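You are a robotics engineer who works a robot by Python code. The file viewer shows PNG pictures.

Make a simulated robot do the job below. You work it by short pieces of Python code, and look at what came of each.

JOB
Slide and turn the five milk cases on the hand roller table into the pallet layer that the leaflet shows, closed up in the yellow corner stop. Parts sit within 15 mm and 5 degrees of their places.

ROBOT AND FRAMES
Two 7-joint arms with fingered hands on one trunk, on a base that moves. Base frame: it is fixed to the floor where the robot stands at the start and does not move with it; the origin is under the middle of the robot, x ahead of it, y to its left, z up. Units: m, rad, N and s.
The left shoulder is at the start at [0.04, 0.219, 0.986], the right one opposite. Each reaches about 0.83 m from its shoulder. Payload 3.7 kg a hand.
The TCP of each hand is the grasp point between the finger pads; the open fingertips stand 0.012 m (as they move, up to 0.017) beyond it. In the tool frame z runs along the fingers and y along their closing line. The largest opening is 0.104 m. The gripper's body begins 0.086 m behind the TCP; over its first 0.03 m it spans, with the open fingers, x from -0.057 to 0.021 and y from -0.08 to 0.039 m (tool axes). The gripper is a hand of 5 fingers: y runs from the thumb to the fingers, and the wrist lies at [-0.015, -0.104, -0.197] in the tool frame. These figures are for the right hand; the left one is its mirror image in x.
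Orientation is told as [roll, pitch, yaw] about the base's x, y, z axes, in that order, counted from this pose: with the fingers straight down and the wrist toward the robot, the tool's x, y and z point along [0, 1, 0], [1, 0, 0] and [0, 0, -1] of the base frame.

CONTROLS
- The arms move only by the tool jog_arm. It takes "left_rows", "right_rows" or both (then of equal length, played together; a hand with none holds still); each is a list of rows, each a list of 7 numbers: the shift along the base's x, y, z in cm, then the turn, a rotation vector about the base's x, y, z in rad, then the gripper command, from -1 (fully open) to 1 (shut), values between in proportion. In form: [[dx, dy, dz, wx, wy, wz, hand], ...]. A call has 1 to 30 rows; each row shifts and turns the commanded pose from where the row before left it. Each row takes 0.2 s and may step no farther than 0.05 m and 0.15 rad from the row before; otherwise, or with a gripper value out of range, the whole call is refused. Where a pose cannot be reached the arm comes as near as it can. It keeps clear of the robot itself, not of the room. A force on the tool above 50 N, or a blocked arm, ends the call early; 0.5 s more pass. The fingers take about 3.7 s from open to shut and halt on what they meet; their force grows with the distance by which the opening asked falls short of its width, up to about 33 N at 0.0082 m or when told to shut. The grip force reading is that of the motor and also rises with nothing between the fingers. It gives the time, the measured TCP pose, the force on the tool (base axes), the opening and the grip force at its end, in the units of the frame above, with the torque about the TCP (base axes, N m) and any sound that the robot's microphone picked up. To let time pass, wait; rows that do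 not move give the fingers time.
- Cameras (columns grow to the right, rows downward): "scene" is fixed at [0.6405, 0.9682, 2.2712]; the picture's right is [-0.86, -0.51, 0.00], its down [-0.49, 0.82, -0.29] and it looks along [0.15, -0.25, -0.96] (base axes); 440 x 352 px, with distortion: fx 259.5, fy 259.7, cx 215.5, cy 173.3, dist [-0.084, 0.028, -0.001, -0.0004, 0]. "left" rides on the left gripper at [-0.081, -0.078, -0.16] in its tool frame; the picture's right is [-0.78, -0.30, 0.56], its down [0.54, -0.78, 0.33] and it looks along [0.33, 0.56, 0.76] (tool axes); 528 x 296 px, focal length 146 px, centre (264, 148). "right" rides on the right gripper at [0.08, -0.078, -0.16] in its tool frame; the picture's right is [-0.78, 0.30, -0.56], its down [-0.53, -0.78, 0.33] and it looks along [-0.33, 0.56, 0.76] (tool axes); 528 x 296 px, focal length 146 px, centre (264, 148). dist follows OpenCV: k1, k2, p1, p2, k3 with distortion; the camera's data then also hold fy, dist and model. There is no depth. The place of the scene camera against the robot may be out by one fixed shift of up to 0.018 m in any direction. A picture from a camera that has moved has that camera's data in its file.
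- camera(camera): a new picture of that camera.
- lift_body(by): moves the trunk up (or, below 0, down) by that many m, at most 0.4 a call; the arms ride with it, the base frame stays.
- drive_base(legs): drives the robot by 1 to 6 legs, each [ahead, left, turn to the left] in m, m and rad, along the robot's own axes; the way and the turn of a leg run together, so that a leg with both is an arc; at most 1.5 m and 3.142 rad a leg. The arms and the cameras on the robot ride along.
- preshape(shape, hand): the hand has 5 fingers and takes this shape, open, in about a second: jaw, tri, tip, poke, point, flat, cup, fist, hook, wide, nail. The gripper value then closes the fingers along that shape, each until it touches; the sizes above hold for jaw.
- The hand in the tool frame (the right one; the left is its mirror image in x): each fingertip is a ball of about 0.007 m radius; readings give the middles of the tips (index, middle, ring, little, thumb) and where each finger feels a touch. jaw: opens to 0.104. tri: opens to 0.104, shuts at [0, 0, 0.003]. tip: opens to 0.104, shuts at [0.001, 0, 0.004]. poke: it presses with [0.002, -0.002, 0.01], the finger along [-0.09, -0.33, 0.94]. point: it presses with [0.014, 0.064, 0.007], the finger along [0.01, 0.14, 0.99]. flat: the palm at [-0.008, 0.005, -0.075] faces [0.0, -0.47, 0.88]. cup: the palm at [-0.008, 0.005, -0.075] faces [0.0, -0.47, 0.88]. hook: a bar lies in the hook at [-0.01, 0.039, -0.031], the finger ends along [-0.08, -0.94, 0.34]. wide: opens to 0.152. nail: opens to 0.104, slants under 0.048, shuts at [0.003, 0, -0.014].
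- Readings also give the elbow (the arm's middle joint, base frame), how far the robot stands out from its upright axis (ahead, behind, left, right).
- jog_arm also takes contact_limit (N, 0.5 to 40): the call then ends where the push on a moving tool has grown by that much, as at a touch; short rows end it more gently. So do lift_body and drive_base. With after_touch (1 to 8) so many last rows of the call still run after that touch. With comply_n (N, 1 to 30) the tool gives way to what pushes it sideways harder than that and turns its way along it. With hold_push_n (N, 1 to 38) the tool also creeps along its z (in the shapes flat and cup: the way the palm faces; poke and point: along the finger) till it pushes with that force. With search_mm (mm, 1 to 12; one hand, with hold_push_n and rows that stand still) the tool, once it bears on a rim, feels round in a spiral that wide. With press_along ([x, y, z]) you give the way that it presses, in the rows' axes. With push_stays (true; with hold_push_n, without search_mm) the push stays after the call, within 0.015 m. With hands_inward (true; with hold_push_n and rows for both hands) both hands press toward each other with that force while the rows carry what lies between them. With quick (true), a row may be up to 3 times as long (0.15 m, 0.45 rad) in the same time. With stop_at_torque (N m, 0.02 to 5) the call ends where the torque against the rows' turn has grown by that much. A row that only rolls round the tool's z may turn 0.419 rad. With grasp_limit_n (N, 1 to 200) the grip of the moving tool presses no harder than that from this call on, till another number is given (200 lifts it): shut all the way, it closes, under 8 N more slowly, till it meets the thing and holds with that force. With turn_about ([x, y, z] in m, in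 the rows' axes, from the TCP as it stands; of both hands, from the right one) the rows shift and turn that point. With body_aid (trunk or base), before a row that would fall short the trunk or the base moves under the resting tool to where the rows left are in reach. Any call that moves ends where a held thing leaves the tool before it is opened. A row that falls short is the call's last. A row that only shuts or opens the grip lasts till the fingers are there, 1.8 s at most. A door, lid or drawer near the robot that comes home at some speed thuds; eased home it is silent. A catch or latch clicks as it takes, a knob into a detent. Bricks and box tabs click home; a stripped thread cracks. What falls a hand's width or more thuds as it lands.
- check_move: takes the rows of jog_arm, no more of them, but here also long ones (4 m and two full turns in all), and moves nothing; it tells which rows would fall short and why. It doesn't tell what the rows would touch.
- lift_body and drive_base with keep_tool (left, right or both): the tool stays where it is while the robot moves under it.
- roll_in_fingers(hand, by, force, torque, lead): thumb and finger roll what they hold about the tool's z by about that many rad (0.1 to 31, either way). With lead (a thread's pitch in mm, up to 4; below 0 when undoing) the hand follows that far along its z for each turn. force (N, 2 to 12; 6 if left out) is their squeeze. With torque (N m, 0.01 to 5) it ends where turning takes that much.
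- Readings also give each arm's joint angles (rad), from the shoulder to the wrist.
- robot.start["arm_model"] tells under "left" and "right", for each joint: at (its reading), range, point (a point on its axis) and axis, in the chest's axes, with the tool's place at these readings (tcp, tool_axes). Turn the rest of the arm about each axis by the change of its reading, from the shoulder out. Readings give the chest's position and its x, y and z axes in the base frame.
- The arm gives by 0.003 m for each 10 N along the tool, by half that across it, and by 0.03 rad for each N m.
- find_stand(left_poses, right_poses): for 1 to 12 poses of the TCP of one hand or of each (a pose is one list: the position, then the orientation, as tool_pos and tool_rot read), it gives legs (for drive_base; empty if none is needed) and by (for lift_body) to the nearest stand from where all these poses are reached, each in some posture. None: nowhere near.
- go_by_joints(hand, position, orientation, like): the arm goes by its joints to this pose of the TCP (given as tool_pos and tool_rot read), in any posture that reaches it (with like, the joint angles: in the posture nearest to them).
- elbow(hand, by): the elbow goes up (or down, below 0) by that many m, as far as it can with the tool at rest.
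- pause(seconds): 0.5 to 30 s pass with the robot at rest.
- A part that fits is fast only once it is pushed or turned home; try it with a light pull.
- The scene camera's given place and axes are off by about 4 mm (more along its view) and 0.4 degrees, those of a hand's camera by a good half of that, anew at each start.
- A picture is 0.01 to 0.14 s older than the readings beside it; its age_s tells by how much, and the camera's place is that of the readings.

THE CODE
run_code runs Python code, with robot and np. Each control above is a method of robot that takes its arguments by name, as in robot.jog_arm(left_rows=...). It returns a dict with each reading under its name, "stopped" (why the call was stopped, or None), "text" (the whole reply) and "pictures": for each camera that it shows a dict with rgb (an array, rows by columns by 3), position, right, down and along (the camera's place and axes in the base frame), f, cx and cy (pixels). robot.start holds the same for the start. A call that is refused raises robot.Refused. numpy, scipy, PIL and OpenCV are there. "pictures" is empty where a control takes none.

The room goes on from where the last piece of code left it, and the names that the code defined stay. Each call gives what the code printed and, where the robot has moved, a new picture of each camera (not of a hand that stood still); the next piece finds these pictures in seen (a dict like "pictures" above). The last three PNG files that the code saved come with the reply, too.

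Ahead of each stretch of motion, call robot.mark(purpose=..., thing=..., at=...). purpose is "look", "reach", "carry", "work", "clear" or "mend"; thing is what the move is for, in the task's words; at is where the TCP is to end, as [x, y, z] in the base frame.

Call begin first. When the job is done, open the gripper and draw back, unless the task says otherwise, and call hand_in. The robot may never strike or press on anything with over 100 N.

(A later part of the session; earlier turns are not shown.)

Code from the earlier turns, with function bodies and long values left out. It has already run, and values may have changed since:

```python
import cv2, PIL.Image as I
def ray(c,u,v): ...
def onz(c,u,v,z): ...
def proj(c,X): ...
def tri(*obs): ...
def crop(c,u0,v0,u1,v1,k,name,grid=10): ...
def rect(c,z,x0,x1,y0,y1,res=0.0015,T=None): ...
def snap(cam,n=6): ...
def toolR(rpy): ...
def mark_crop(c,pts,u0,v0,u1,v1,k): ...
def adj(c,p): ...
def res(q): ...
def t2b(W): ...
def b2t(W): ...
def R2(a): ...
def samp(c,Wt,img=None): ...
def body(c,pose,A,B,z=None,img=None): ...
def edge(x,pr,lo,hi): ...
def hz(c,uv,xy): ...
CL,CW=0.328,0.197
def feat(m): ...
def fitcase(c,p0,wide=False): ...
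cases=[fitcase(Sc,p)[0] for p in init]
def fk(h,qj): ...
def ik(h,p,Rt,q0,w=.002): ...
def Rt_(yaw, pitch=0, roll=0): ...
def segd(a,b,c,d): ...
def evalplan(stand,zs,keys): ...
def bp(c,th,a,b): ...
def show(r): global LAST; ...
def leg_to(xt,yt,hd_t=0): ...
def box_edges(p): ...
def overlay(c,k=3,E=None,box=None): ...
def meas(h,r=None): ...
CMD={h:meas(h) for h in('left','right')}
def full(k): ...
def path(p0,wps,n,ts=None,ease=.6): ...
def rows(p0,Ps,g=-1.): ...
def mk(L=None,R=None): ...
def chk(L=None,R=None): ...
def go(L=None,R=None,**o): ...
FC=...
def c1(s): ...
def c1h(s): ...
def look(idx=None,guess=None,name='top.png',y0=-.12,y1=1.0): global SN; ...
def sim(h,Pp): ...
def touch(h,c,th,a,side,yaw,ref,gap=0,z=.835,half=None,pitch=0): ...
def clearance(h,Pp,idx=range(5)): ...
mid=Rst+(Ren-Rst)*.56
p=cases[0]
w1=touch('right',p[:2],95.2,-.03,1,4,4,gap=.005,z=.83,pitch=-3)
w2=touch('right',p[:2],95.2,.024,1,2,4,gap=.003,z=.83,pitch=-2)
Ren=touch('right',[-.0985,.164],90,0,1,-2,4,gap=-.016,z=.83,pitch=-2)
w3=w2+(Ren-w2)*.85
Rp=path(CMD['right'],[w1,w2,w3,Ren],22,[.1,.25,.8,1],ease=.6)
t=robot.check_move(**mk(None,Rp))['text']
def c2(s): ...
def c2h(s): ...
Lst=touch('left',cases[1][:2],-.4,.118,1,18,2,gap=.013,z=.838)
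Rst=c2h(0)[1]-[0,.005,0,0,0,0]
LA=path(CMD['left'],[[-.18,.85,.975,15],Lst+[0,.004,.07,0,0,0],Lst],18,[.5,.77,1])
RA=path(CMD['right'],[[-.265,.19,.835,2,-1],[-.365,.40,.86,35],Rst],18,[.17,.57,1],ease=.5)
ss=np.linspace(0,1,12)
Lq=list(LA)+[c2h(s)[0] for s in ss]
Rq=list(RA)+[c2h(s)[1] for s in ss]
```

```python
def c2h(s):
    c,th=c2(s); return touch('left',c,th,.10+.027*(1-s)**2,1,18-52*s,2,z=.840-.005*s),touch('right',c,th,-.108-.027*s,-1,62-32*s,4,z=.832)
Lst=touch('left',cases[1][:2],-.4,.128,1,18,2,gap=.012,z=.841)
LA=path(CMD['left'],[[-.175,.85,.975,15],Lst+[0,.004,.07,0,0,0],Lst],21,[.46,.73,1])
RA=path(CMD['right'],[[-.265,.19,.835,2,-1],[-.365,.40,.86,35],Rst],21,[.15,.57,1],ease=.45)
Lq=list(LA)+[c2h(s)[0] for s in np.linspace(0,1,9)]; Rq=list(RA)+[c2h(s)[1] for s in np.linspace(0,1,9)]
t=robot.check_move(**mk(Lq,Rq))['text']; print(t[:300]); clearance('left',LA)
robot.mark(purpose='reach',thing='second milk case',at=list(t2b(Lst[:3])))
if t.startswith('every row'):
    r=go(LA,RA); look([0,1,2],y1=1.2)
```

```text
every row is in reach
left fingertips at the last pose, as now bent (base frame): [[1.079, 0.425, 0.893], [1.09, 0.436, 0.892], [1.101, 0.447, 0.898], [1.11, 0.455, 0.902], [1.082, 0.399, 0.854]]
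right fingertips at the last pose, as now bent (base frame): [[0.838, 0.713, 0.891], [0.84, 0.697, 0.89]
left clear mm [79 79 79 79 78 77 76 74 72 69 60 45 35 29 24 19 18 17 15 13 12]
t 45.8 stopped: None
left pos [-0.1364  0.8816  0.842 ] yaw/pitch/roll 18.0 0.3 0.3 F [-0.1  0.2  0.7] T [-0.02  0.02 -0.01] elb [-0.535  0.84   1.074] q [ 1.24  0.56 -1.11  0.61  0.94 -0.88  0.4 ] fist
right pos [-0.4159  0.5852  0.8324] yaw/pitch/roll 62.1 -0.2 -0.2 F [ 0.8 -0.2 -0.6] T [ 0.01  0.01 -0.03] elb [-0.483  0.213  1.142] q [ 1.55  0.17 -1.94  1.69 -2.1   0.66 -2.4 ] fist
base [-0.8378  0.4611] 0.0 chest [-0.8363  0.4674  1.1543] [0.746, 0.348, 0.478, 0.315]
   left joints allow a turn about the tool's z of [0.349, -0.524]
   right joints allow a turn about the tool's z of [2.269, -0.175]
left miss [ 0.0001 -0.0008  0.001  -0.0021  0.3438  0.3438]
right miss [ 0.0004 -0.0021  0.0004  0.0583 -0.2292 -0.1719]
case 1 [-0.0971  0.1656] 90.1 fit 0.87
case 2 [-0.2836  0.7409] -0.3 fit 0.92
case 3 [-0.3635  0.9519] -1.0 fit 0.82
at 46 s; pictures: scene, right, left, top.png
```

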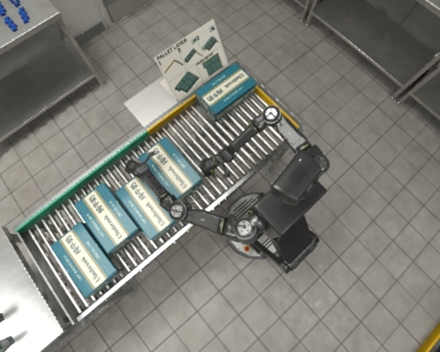

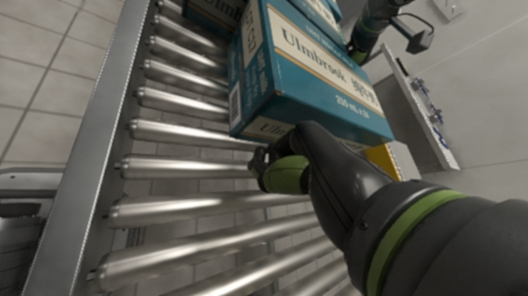

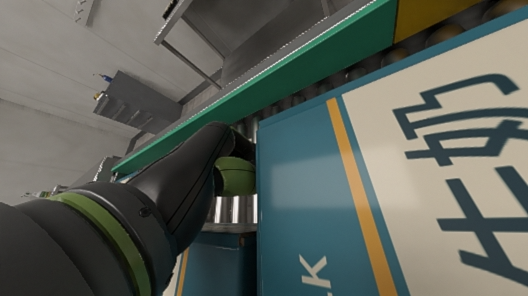

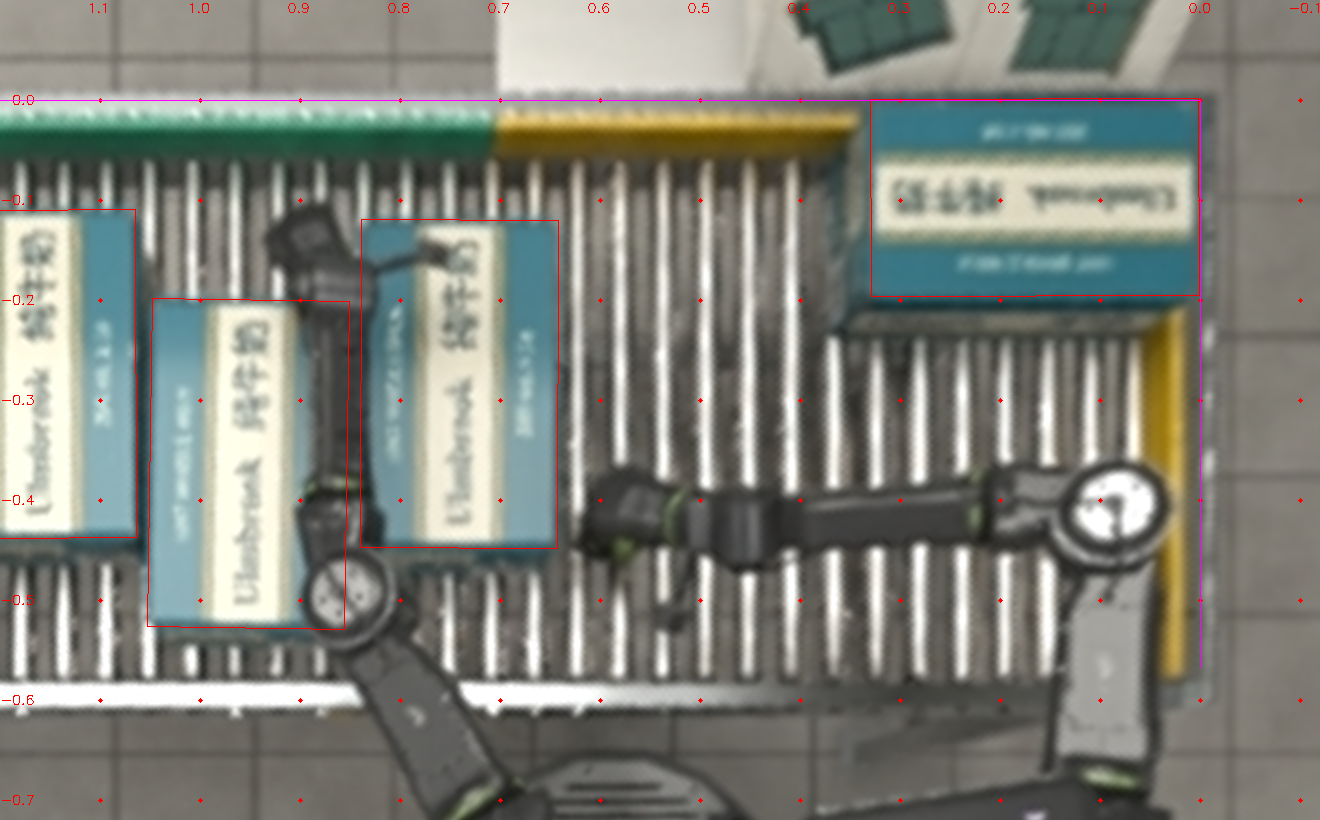

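```python
ss=[0.0,.025,.065,.115,.175,.24,.305,.37,.43,.475,.5]
Lp=[c2h(s)[0] for s in ss];Rp=[c2h(s)[1] for s in ss]
Lp=[(CMD['left']*.6+Lp[0]*.4)]+Lp; Rp=[CMD['right']]+Rp
robot.mark(purpose='work',thing='second milk case',at=list(t2b(c2h(1)[0][:3])))
r=go(Lp,Rp)
c,th=c2(.5);print(c,th)
look([0,1,2],{1:[*c,np.radians(th)]},y1=1.2)
```

```text
t 48.7 stopped: None
left pos [-0.1374  0.6099  0.8403] yaw/pitch/roll -7.6 -1.1 -1.2 F [11.3  9.3  2.3] T [-0.72  0.94 -0.05] elb [-0.509  0.76   1.057] q [ 1.23  0.29 -1.2   0.83  0.92 -0.95  0.43] fist
right pos [-0.5119  0.5577  0.8318] yaw/pitch/roll 45.4 1.6 0.7 F [-5.8 -9.8 -1. ] T [ 0.75 -0.46 -0.18] elb [-0.491  0.194  1.094] q [ 1.39  0.23 -1.88  2.12 -2.59  1.15 -1.76] fist
base [-0.8378  0.4611] 0.0 chest [-0.8349  0.4665  1.1548] [0.749, 0.347, 0.369, 0.342]
   left_touch [None, None, None, None, [-0.0249, -0.0294, -0.0731]]
   right_touch [None, [-0.0084, 0.0406, -0.0793], None, None, None]
   left joints allow a turn about the tool's z of [0.524, -0.873]
   right joints allow a turn about the tool's z of [2.269, -0.698]
left miss [ 0.001   0.0038  0.0028  0.4439 -1.0886 -1.2032]
right miss [-0.002  -0.0032 -0.0002 -0.5575  1.6043  0.6875]
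[-0.3176  0.5811] -39.9
case 1 [-0.0971  0.1656] 90.1 fit 0.87
case 2 [-0.3133  0.5715] -37.1 fit 0.86
case 3 [-0.3635  0.9519] -1.0 fit 1.0
at 49 s; pictures: scene, right, left, top.png
```

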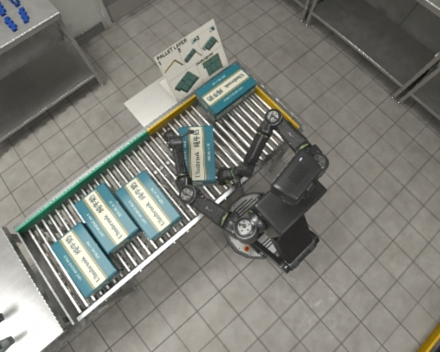

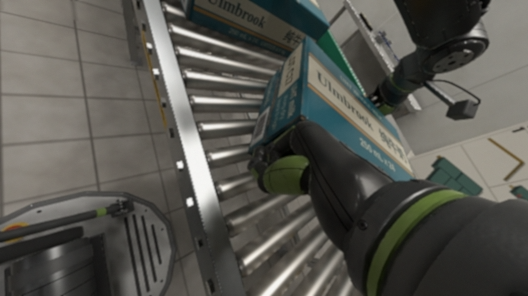

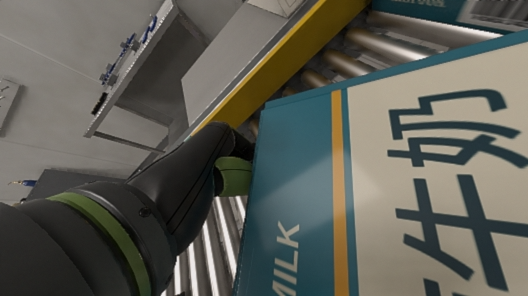

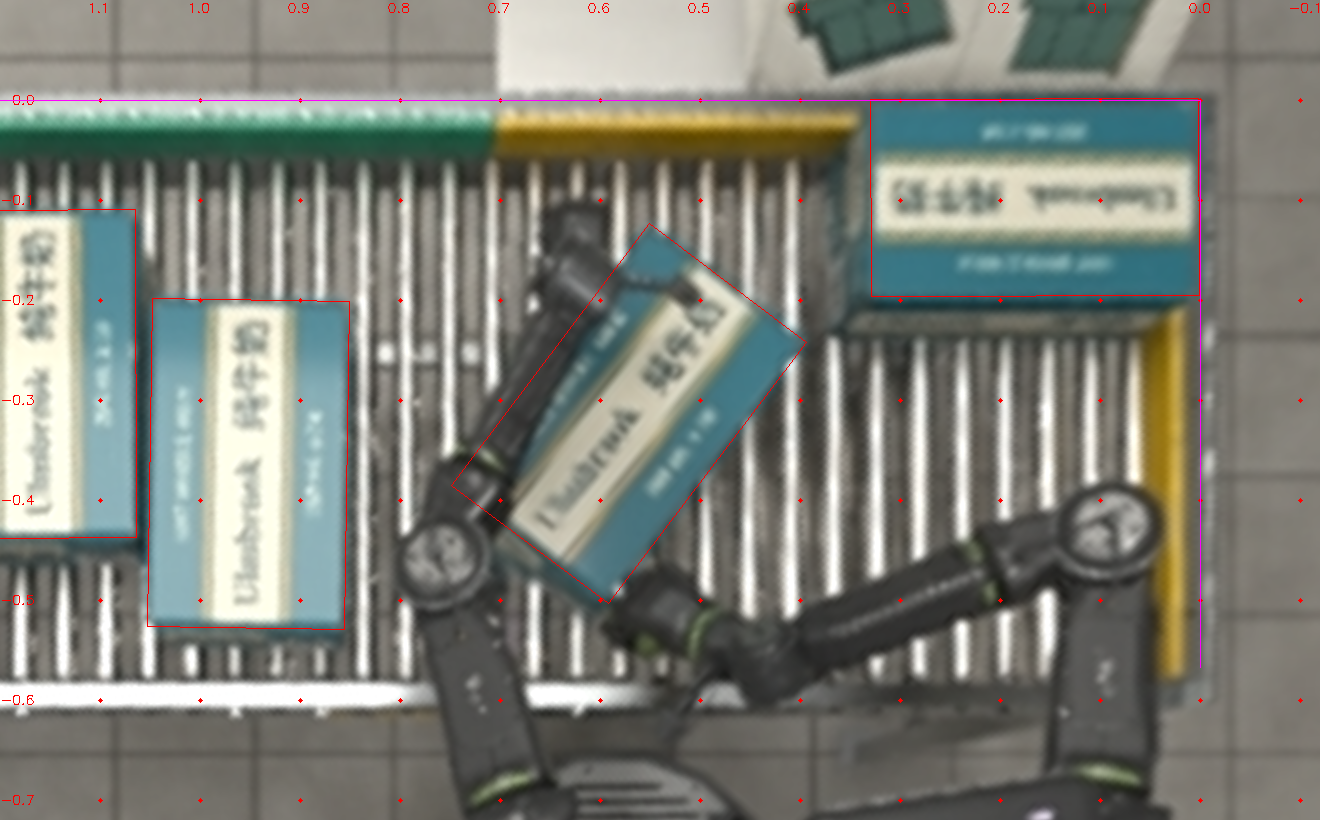

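```python
ss=[.525,.57,.625,.68,.74,.80,.86,.915,.965,1.005,1.03]
Lp=[c2h(s)[0] for s in ss];Rp=[c2h(s)[1] for s in ss]
t=robot.check_move(**mk(Lp,Rp))['text']; print(t[:300])
if t.startswith('every row'):
    r=go(Lp,Rp)
    c,th=c2(1.03);print(c,th)
    look([0,1,2],{1:[*c,np.radians(th)]},y1=1.2)
```

```text
every row is in reach
left fingertips at the last pose, as now bent (base frame): [[1.074, 0.421, 0.893], [1.085, 0.431, 0.892], [1.097, 0.442, 0.898], [1.106, 0.45, 0.902], [1.076, 0.394, 0.854]]
right fingertips at the last pose, as now bent (base frame): [[0.844, 0.718, 0.891], [0.845, 0.702, 0.8
t 51.4 stopped: None
left pos [-0.1786  0.4532  0.8359] yaw/pitch/roll -35.2 -1.0 -1.0 F [12.8  4.  -0.3] T [-0.21  0.93 -0.13] elb [-0.498  0.684  1.052] q [ 1.22  0.05 -1.18  0.76  1.07 -0.92  0.02] fist
right pos [-0.4966  0.6567  0.8308] yaw/pitch/roll 28.8 1.4 -0.2 F [-12.3  -1.8  -0.2] T [ 0.17 -0.97 -0.24] elb [-0.51   0.304  1.037] q [ 1.2  -0.12 -1.71  1.76 -2.62  1.46 -1.69] fist
base [-0.8378  0.4611] 0.0 chest [-0.8358  0.4678  1.154 ] [0.718, 0.349, 0.297, 0.278]
   left_touch [None, None, None, None, [-0.0221, -0.0315, -0.0659]]
   right_touch [None, None, [-0.0326, 0.0355, -0.08], None, None]
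   left joints allow a turn about the tool's z of [0.349, -0.524]
   right joints allow a turn about the tool's z of [0.349, -1.047]
left miss [ 0.0014 -0.0002  0.001   0.3301 -0.974  -0.974 ]
right miss [-0.0042  0.0003 -0.0012 -0.2705  1.4324 -0.1719]
[-0.3316  0.5428] -81.77000000000001
case 1 [-0.0971  0.1656] 90.1 fit 0.87
case 2 [-0.3364  0.5337] -79.3 fit 0.75
case 3 [-0.3635  0.9519] -1.0 fit 1.0
at 51 s; pictures: scene, right, left, top.png
```

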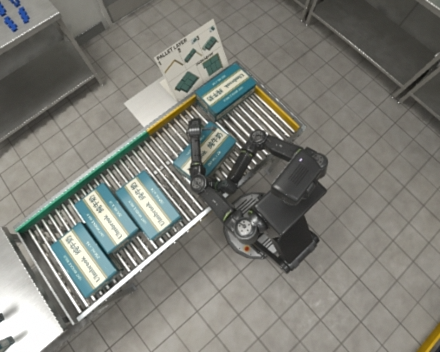

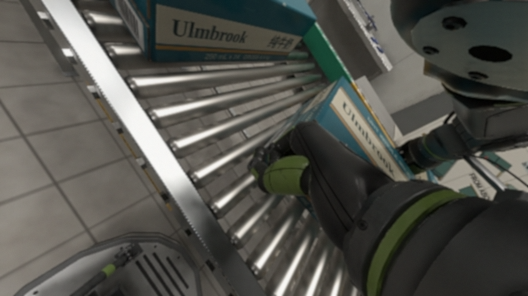

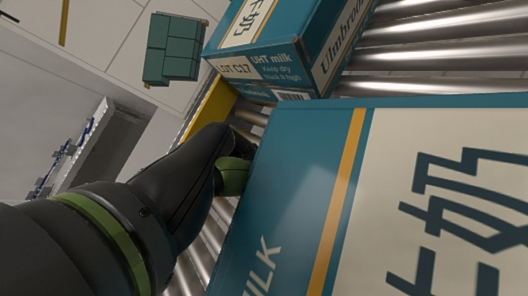

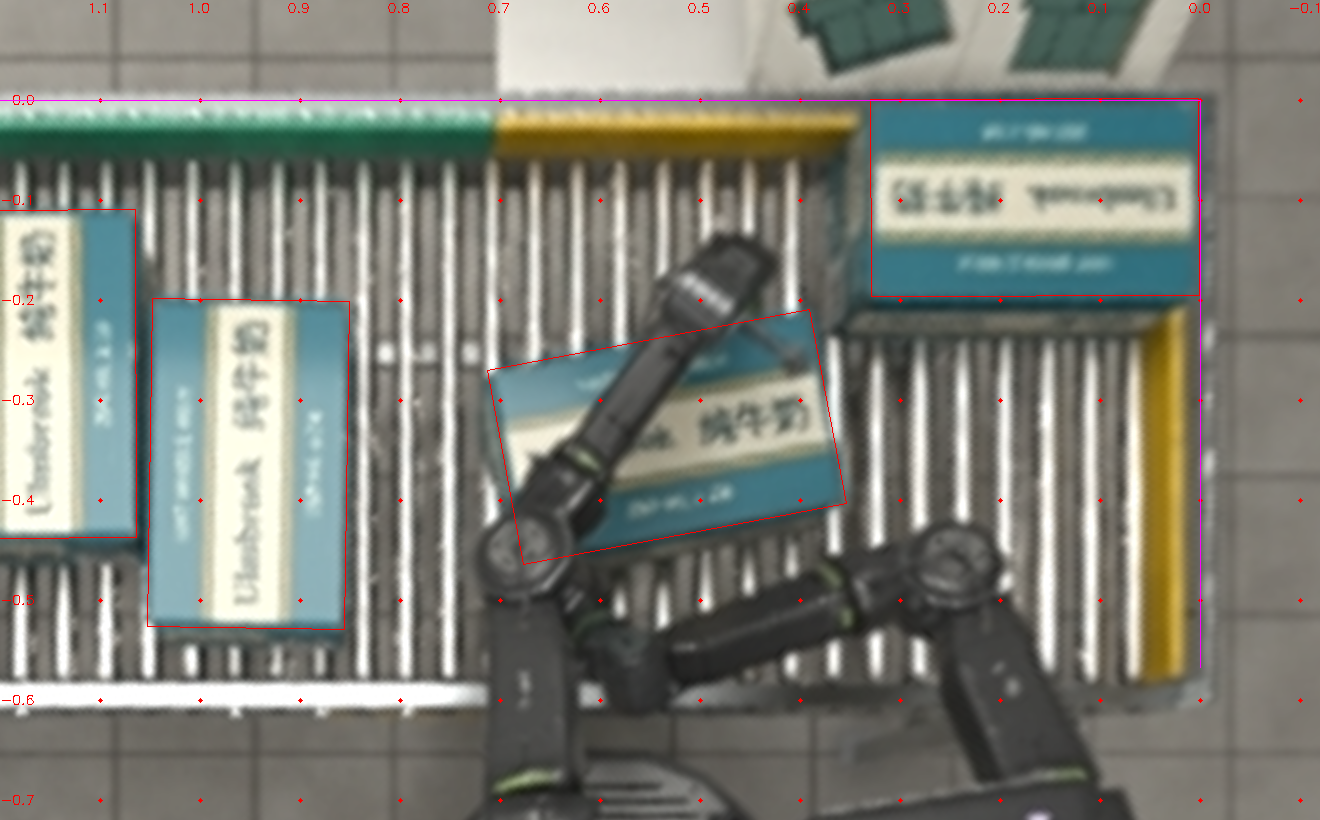

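```python
r0=CMD['right']
Lp=path(CMD['left'],[[-.177,.462,.86,-32],[-.18,.485,.945,-27],[-.20,.58,.98,-14],[-.21,.72,.985,0]],22,[.1,.3,.6,1],ease=.5)
w=touch('right',[-.322,.523],-90,-.012,-1,10,4,gap=.006,z=.83)
Rp=path(r0,[r0,r0+[.039,0,0,-3,0,0],r0+[.028,-.012,0,-5,0,0],w],22,[.25,.58,.7,1],ease=.4)
print(w); clearance('left',Lp)
t=robot.check_move(**mk(Lp,Rp))['text']; print(t[:300])
robot.mark(purpose='work',thing='second milk case',at=list(t2b(w[:3])))
if t.startswith('every row'):
    r=go(Lp,Rp)
    look([0,1,2],{1:[-.322,.523,np.radians(-90)]},y1=1.2)
```

```text
[-0.469   0.5406  0.83   10.      0.      0.    ]
left clear mm [  3   4   7  12  20  32  50  62  70  78  84  89  92  95  97  99 101 103 105 106 107 108]
every row is in reach
left fingertips at the last pose, as now bent (base frame): [[1.132, 0.678, 1.043], [1.135, 0.693, 1.042], [1.139, 0.709, 1.048], [1.142, 0.72, 1.052], [1.15, 0.657, 1.005]]
right fingertips at the last pose, as now bent (base frame): [[0.831, 0.603, 0.889], [0.827, 0.587, 0.88
t 56.3 stopped: None
left pos [-0.2111  0.7195  0.9857] yaw/pitch/roll 0.2 0.2 -0.3 F [ 0.1  0.1 -0.3] T [-0.    0.01  0.01] elb [-0.56   0.885  1.109] q [ 1.34  0.73 -1.1   1.44  0.97 -1.32  0.63] fist
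right pos [-0.4699  0.5395  0.8312] yaw/pitch/roll 10.1 -0.1 0.0 F [-0.6 -0.8 -0.6] T [-0.01  0.01  0.03] elb [-0.509  0.221  1.032] q [ 1.18  0.16 -1.67  2.   -2.63  1.65 -1.49] fist
base [-0.8378  0.4611] 0.0 chest [-0.8362  0.4673  1.1549] [0.672, 0.348, 0.496, 0.309]
   left joints allow a turn about the tool's z of [1.396, -1.745]
   right joints allow a turn about the tool's z of [4.887, -1.222]
left miss [-0.0011 -0.0005  0.0007  0.1789  0.1719 -0.3438]
right miss [-0.001  -0.0011  0.0012  0.1483 -0.1146  0.    ]
case 1 [-0.0971  0.1656] 90.1 fit 0.87
case 2 [-0.3191  0.5242] -87.6 fit 0.98
case 3 [-0.3634  0.952 ] -1.0 fit 0.86
at 56 s; pictures: scene, right, left, top.png
```

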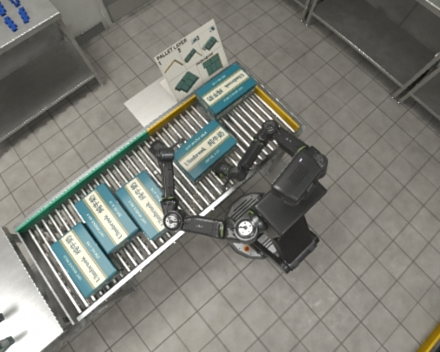

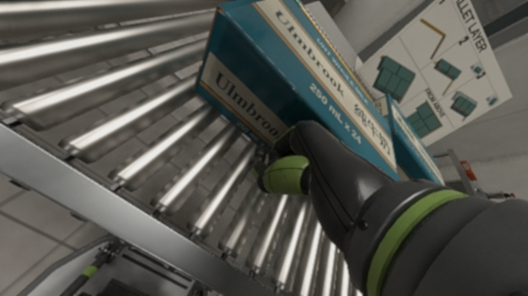

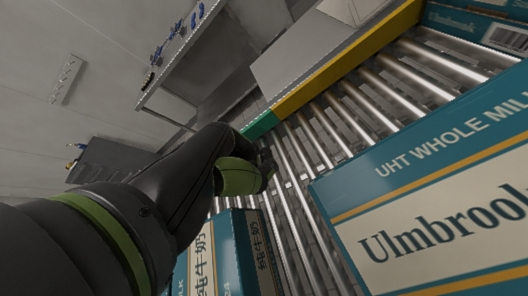

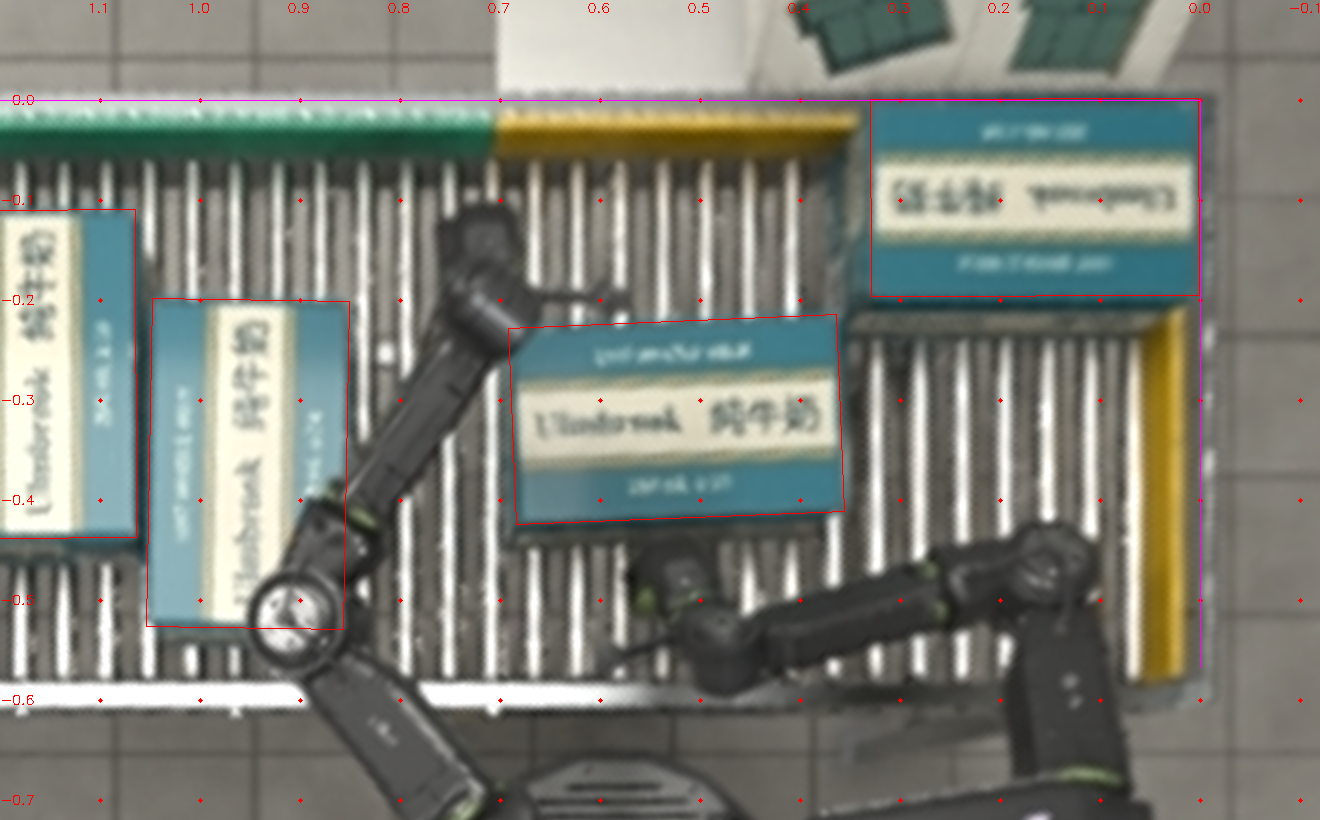

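```python
p=cases[1]
w1=touch('right',p[:2],-87.6,-.0075,-1,7,4,gap=.001,z=.83,pitch=-1)
w2=touch('right',[-.185,.508],-90,-.006,-1,3,4,gap=-.011,z=.83,pitch=-2)
print(w1,w2)
Rp=path(CMD['right'],[w1,w2],13,[.07,1],ease=.55)
robot.mark(purpose='work',thing='second milk case',at=list(t2b([-.225,.5,.83])))
r=go(None,Rp)
look([0,1,2],{1:[-.185,.508,np.radians(-90)]},y1=1.2)
```

```text
[-0.4623  0.5341  0.83    7.     -1.      0.    ] [-0.3168  0.5233  0.83    3.     -2.      0.    ]
t 59.4 stopped: None
left pos [-0.2127  0.7191  0.9869] yaw/pitch/roll 0.1 0.1 -0.1 F [ 0.3  0.2 -0.3] T [ 0.01  0.   -0.01] elb [-0.555  0.886  1.106] q [ 1.34  0.73 -1.11  1.44  0.97 -1.32  0.63] fist
right pos [-0.3277  0.5258  0.8296] yaw/pitch/roll 3.5 1.1 -0.1 F [-21.8   2.    0.8] T [-0.16 -1.83 -0.03] elb [-0.498  0.216  1.053] q [ 1.25  0.16 -1.59  1.55 -2.55  1.38 -1.7 ] fist
base [-0.8377  0.4611] 0.0 chest [-0.8395  0.4674  1.1542] [0.67, 0.351, 0.495, 0.303]
   right_touch [None, [-0.0104, 0.0409, -0.079], None, None, None]
   right joints allow a turn about the tool's z of [1.396, -0.873]
right miss [-0.011   0.0025 -0.0004  0.502   3.0886 -0.1146]
case 1 [-0.0971  0.1656] 90.1 fit 0.87
case 2 [-0.1937  0.5208] -86.4 fit 0.91
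case 3 [-0.3634  0.952 ] -1.0 fit 0.86
at 60 s; pictures: scene, right, top.png
```

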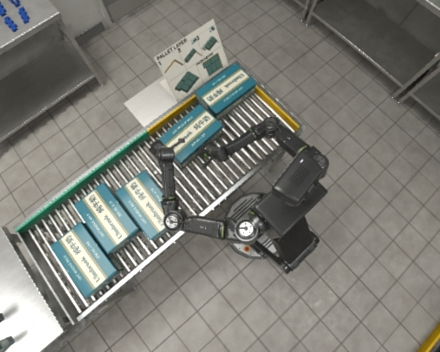

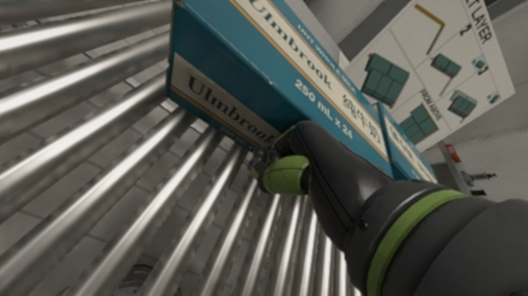

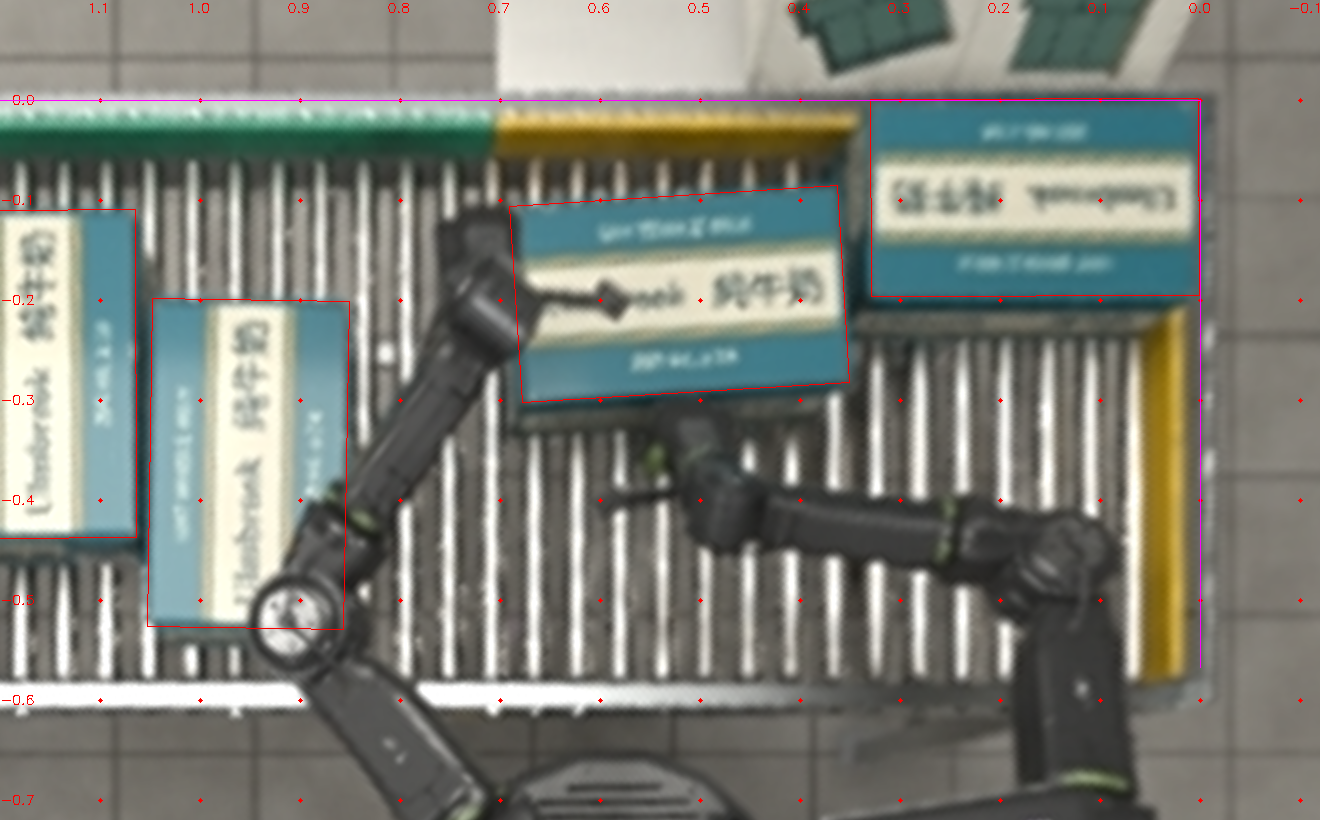

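```python
p=cases[1]
w0=touch('right',p[:2],-86.4,-.008,-1,3,4,gap=.0,z=.83,pitch=-2)
w1=touch('right',p[:2],-86.4,-.030,-1,3,4,gap=.0,z=.83,pitch=-2)
w2=touch('right',[-.118,.4936],-90,-.020,-1,2,4,gap=-.017,z=.83,pitch=-2)
w3=touch('right',[-.0985,.4936],-90,-.010,-1,2,4,gap=-.023,z=.83,pitch=-2)
print(w0,w1,w2,w3)
Rp=path(CMD['right'],[w0,w1,w2,w3],18,[.08,.2,.76,1],ease=.55)
robot.mark(purpose='work',thing='second milk case',at=list(t2b(w3[:3])))
r=go(None,Rp)
look(None,{1:[-.0985,.494,np.radians(-90)]},y1=1.65)
```

```text
[-0.3367  0.5312  0.83    3.     -2.      0.    ] [-0.3381  0.5531  0.83    3.     -2.      0.    ] [-0.2436  0.5235  0.83    2.     -2.      0.    ] [-0.2181  0.5135  0.83    2.     -2.      0.    ]
t 63.7 stopped: None
left pos [-0.2154  0.7193  0.9886] yaw/pitch/roll 0.1 0.3 0.0 F [0.3 0.4 0. ] T [-0.    0.01  0.02] elb [-0.557  0.882  1.108] q [ 1.34  0.72 -1.11  1.43  0.97 -1.32  0.62] fist
right pos [-0.2333  0.5221  0.8292] yaw/pitch/roll 3.0 2.5 -0.2 F [-35.7   3.2   0.3] T [-0.37 -2.85 -0.11] elb [-0.493  0.254  1.064] q [ 1.28  0.05 -1.55  1.11 -2.48  1.14 -1.93] fist
base [-0.8379  0.4611] 0.0 chest [-0.8432  0.4677  1.153 ] [0.668, 0.352, 0.495, 0.277]
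   right_touch [None, [-0.0099, 0.0403, -0.0789], None, None, None]
   right joints allow a turn about the tool's z of [0.698, -0.698]
right miss [-0.0152  0.0087 -0.0008  1.0437  4.4637 -0.1719]
case 1 [-0.0972  0.1654] 90.1 fit 0.87
case 2 [-0.1003  0.4981] -90.0 fit 0.91
case 3 [-0.3634  0.952 ] -1.0 fit 0.87
case 4 [-0.2739  1.1628] 0.3 fit 1.0
case 5 [-0.3736  1.3735] 1.5 fit 1.0
at 64 s; pictures: scene, right, top.png
```

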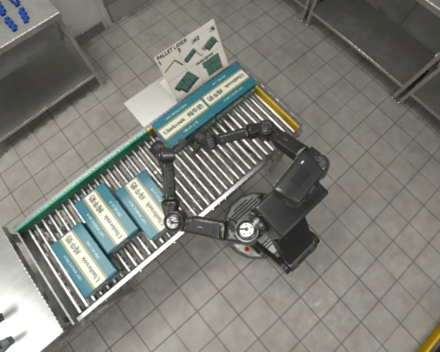

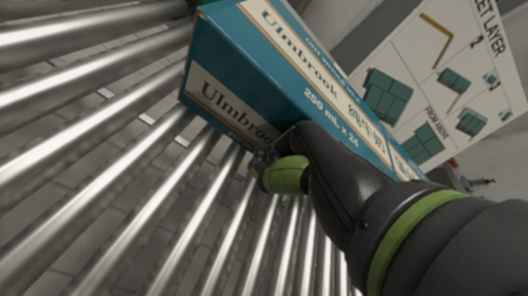

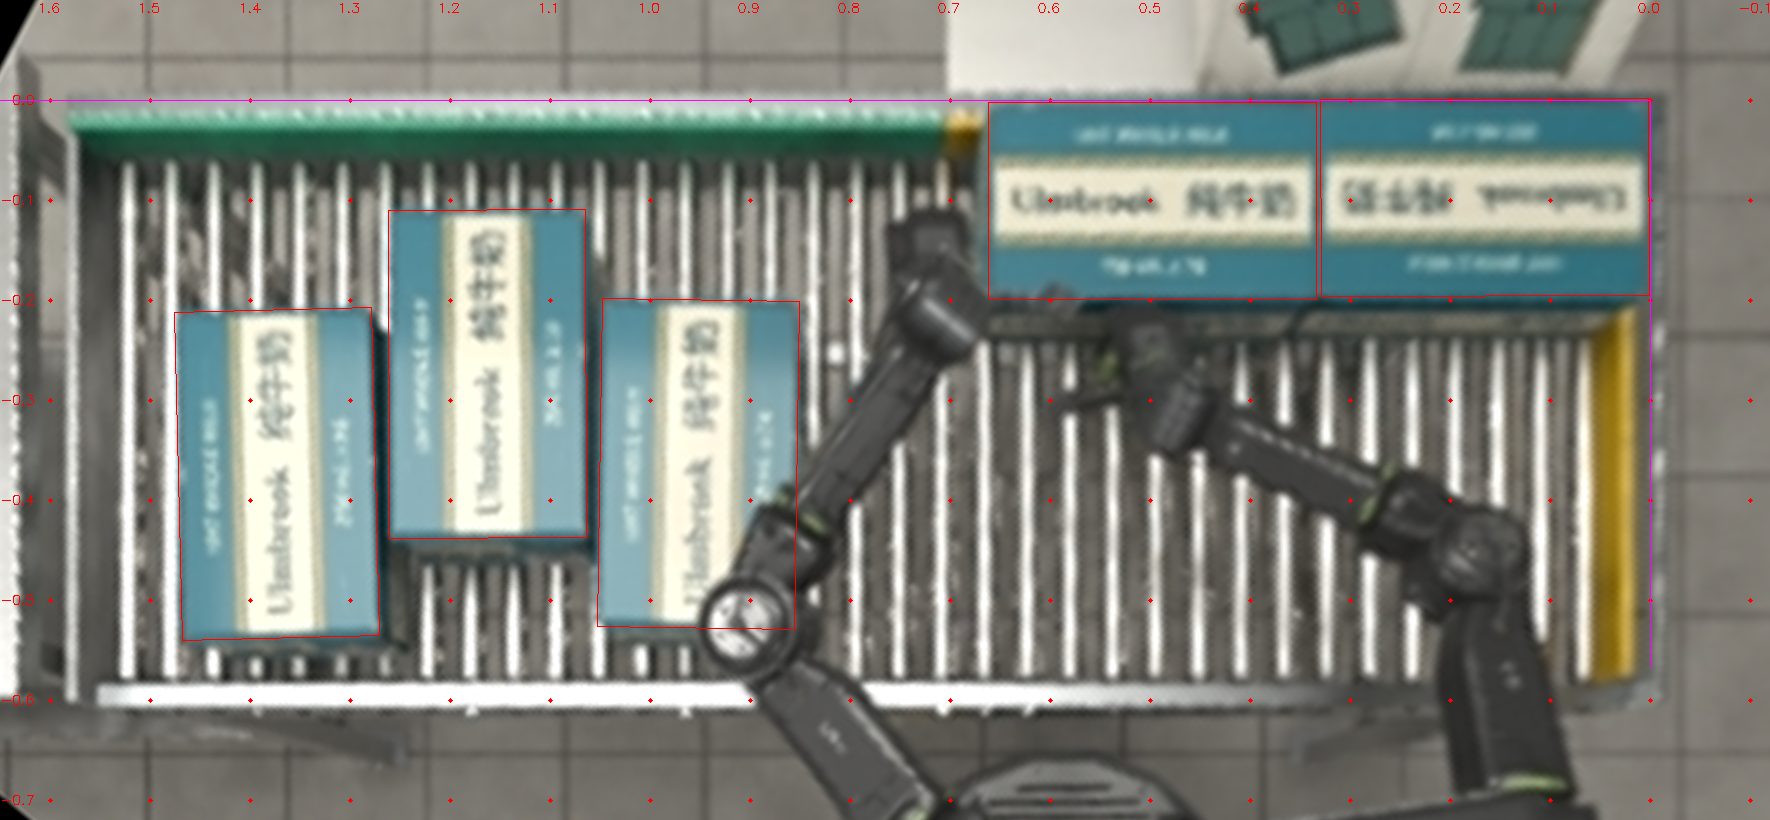

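```python
Rp=path(CMD['right'],[[-.2295,.512,.83,2,-2],[-.2315,.497,.83,2,-2],[-.255,.492,.838,2,-2],[-.35,.36,.94,4,0],[-.44,.11,.99,5,0]],26,[.08,.26,.36,.64,1],ease=.4)
robot.mark(purpose='clear',thing='second milk case',at=list(t2b(Rp[-1][:3])))
t=robot.check_move(**mk(None,Rp))['text']; print(t[:100], np.linalg.norm(np.diff(Rp[:,:3],axis=0),axis=1).max())
if t.startswith('every row'):
    r=go(None,Rp)
    look(None,y1=1.65)
    L4=snap('left',4); I.fromarray(overlay(L4)).save('a.png')
```

```text
every row is in reach
right fingertips at the last pose, as now bent (base frame): [[0.721, 0.186, 1 0.04440609277501845
t 69.9 stopped: None
left pos [-0.2109  0.7172  0.9859] yaw/pitch/roll 0.1 0.1 0.1 F [-0.7 -0.5  0.7] T [-0.01  0.03 -0.01] elb [-0.557  0.885  1.105] q [ 1.34  0.73 -1.1   1.44  0.97 -1.32  0.63] fist
right pos [-0.4419  0.1098  0.9926] yaw/pitch/roll 5.0 -0.1 -0.1 F [-0.2  0.6  0.5] T [ 0.01 -0.02 -0.01] elb [-0.792 -0.071  1.16 ] q [ 1.4   1.62 -1.26  2.25 -1.84  1.12 -2.53] fist
base [-0.8378  0.4611] 0.0 chest [-0.8366  0.4638  1.1531] [0.672, 0.35, 0.493, 0.604]
   right joints allow a turn about the tool's z of [5.76, -0.175]
right miss [-0.0019 -0.0002  0.0026 -0.0083 -0.0573 -0.1146]
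case 1 [-0.0972  0.1654] 90.1 fit 0.87
case 2 [-0.1003  0.4981] -90.0 fit 0.9
case 3 [-0.3634  0.952 ] -1.0 fit 0.86
case 4 [-0.2739  1.1628] 0.3 fit 1.0
case 5 [-0.3736  1.3735] 1.5 fit 1.0
at 70 s; pictures: scene, right, left, top.png, a.png
```

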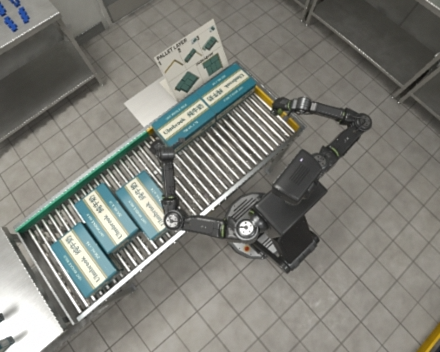

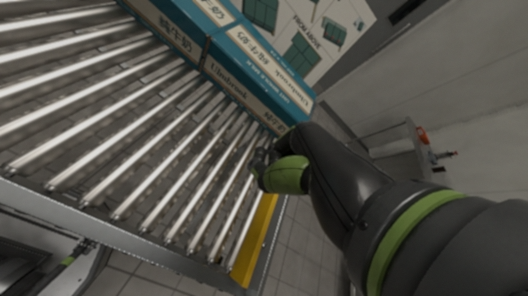

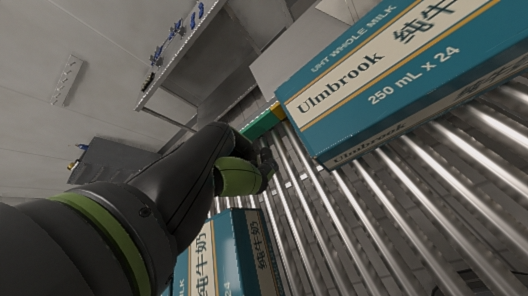

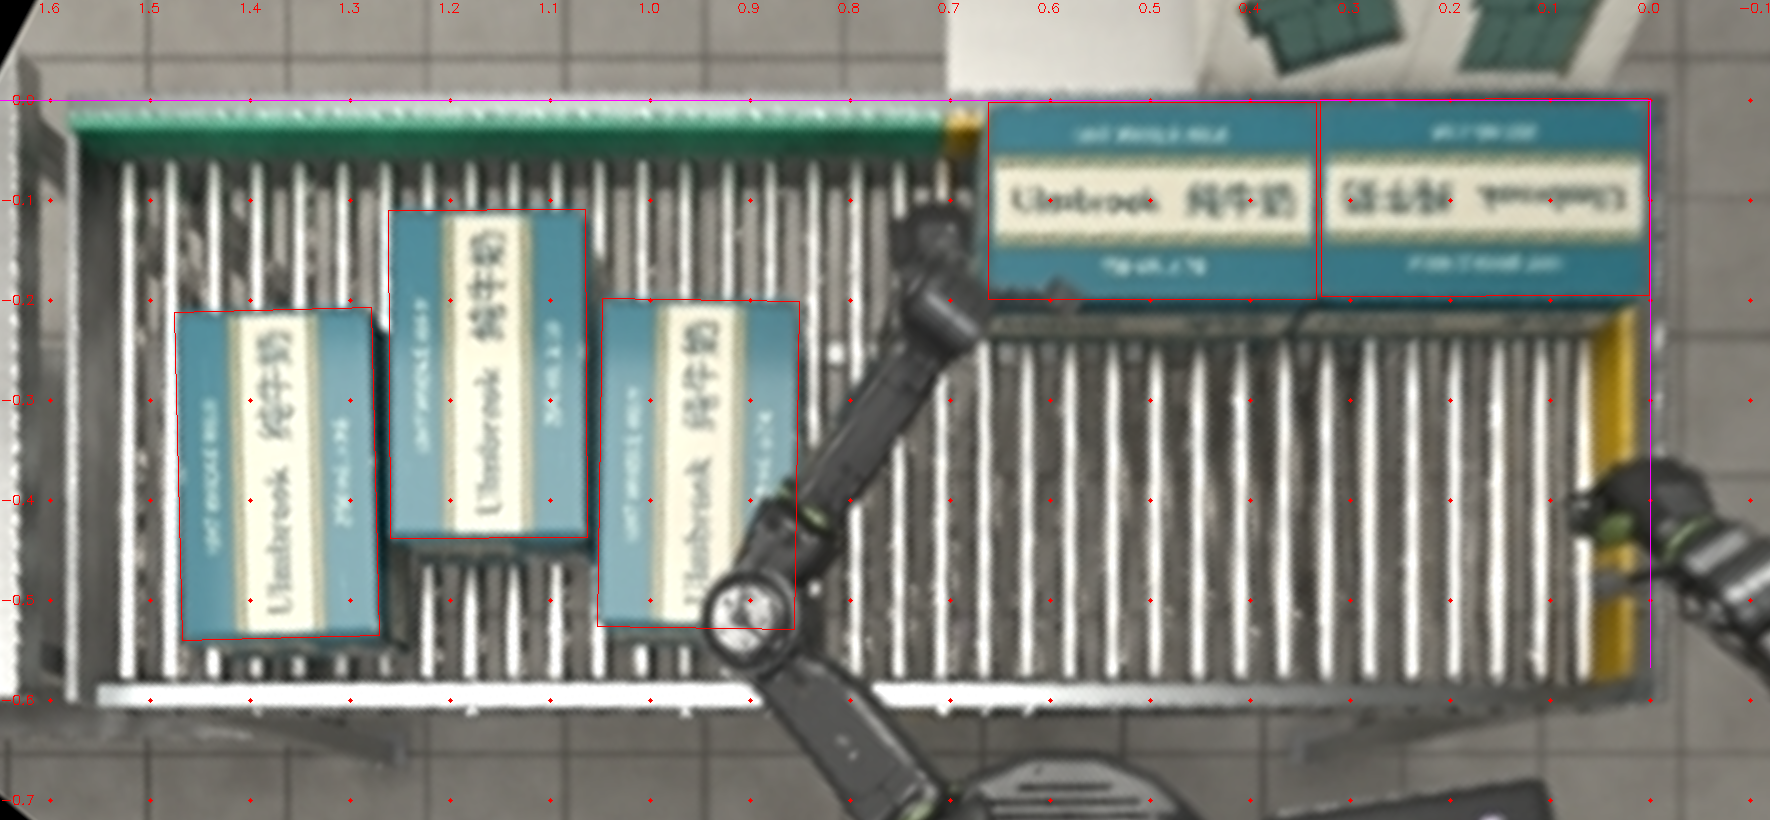

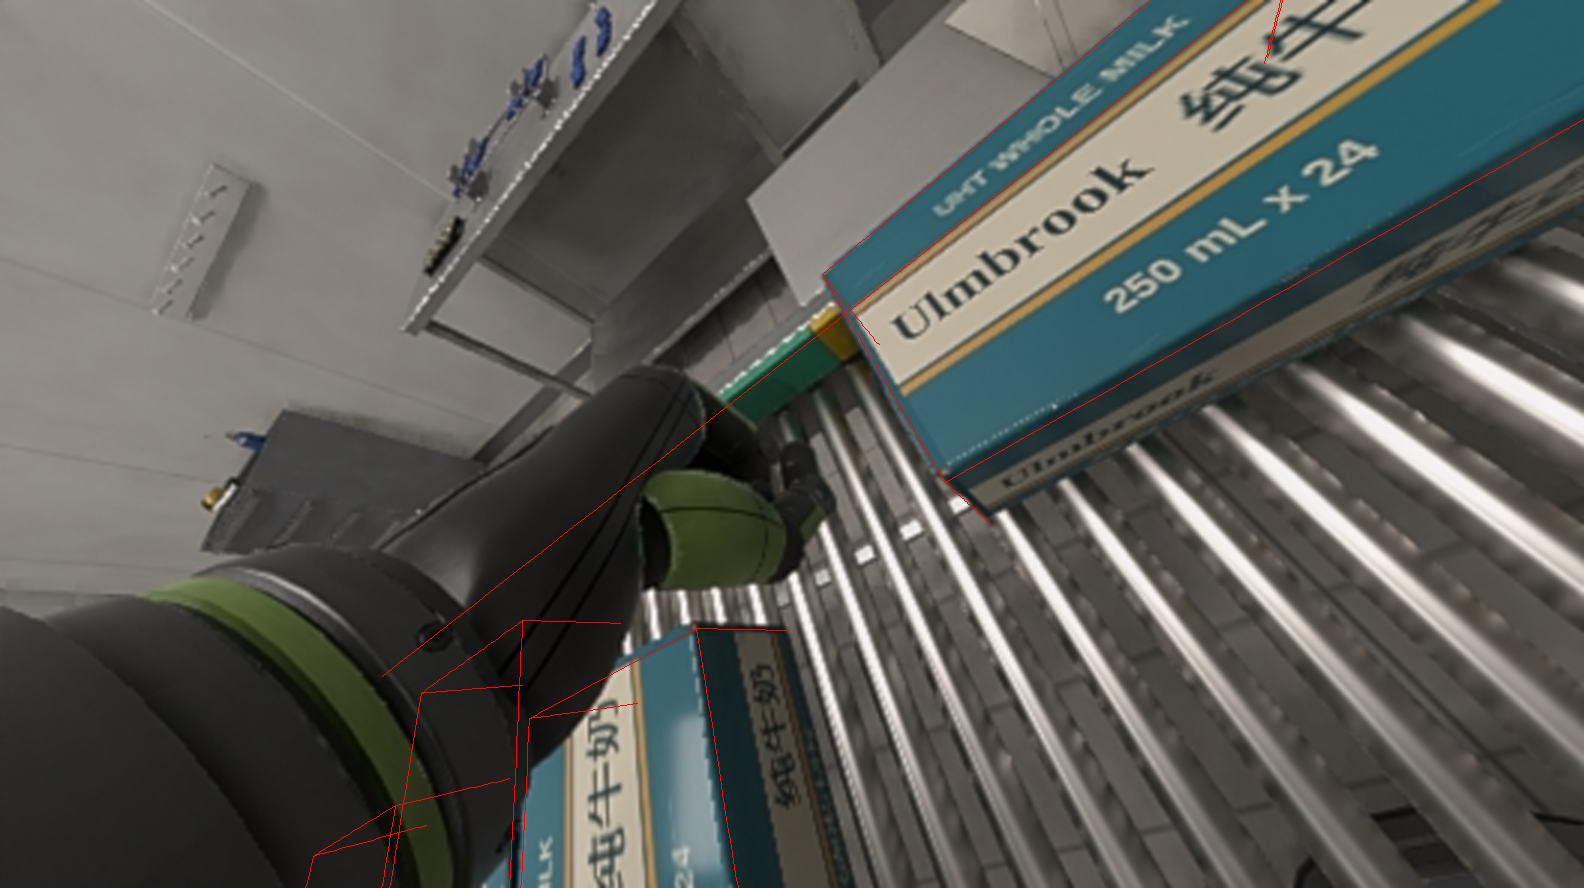

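```python
CL=.332
robot.mark(purpose='reach',thing='third milk case',at=list(t2b([-.2,.94,.87])))
r=show(robot.preshape(shape='hook',hand='left'))
print(r['left_fingertips'])
L4=snap('left',3); crop(L4,140,80,400,290,5,'a.png',0)
```

```text
t 71.5 stopped: None
left pos [-0.2108  0.7173  0.9858] yaw/pitch/roll 0.1 0.1 0.1 F [ 0.3 -0.5  0. ] T [ 0.02 -0.03  0.02] elb [-0.558  0.883  1.107] q [ 1.34  0.73 -1.1   1.44  0.97 -1.32  0.63] hook
right pos [-0.4417  0.1097  0.9925] yaw/pitch/roll 5.0 -0.0 -0.1 F [-0.4 -0.7  0.2] T [-0.01  0.01 -0.01] elb [-0.792 -0.071  1.16 ] q [ 1.4   1.62 -1.26  2.25 -1.84  1.12 -2.53] fist
base [-0.8378  0.4611] 0.0 chest [-0.8365  0.4638  1.1531] [0.707, 0.349, 0.493, 0.604]
[[-0.0081, 0.0324, -0.0159], [0.0097, 0.038, -0.01], [0.0275, 0.0324, -0.0143], [0.0485, 0.0245, -0.028], [-0.0482, 0.0489, -0.0421]]
at 72 s; pictures: scene, left, a.png
```

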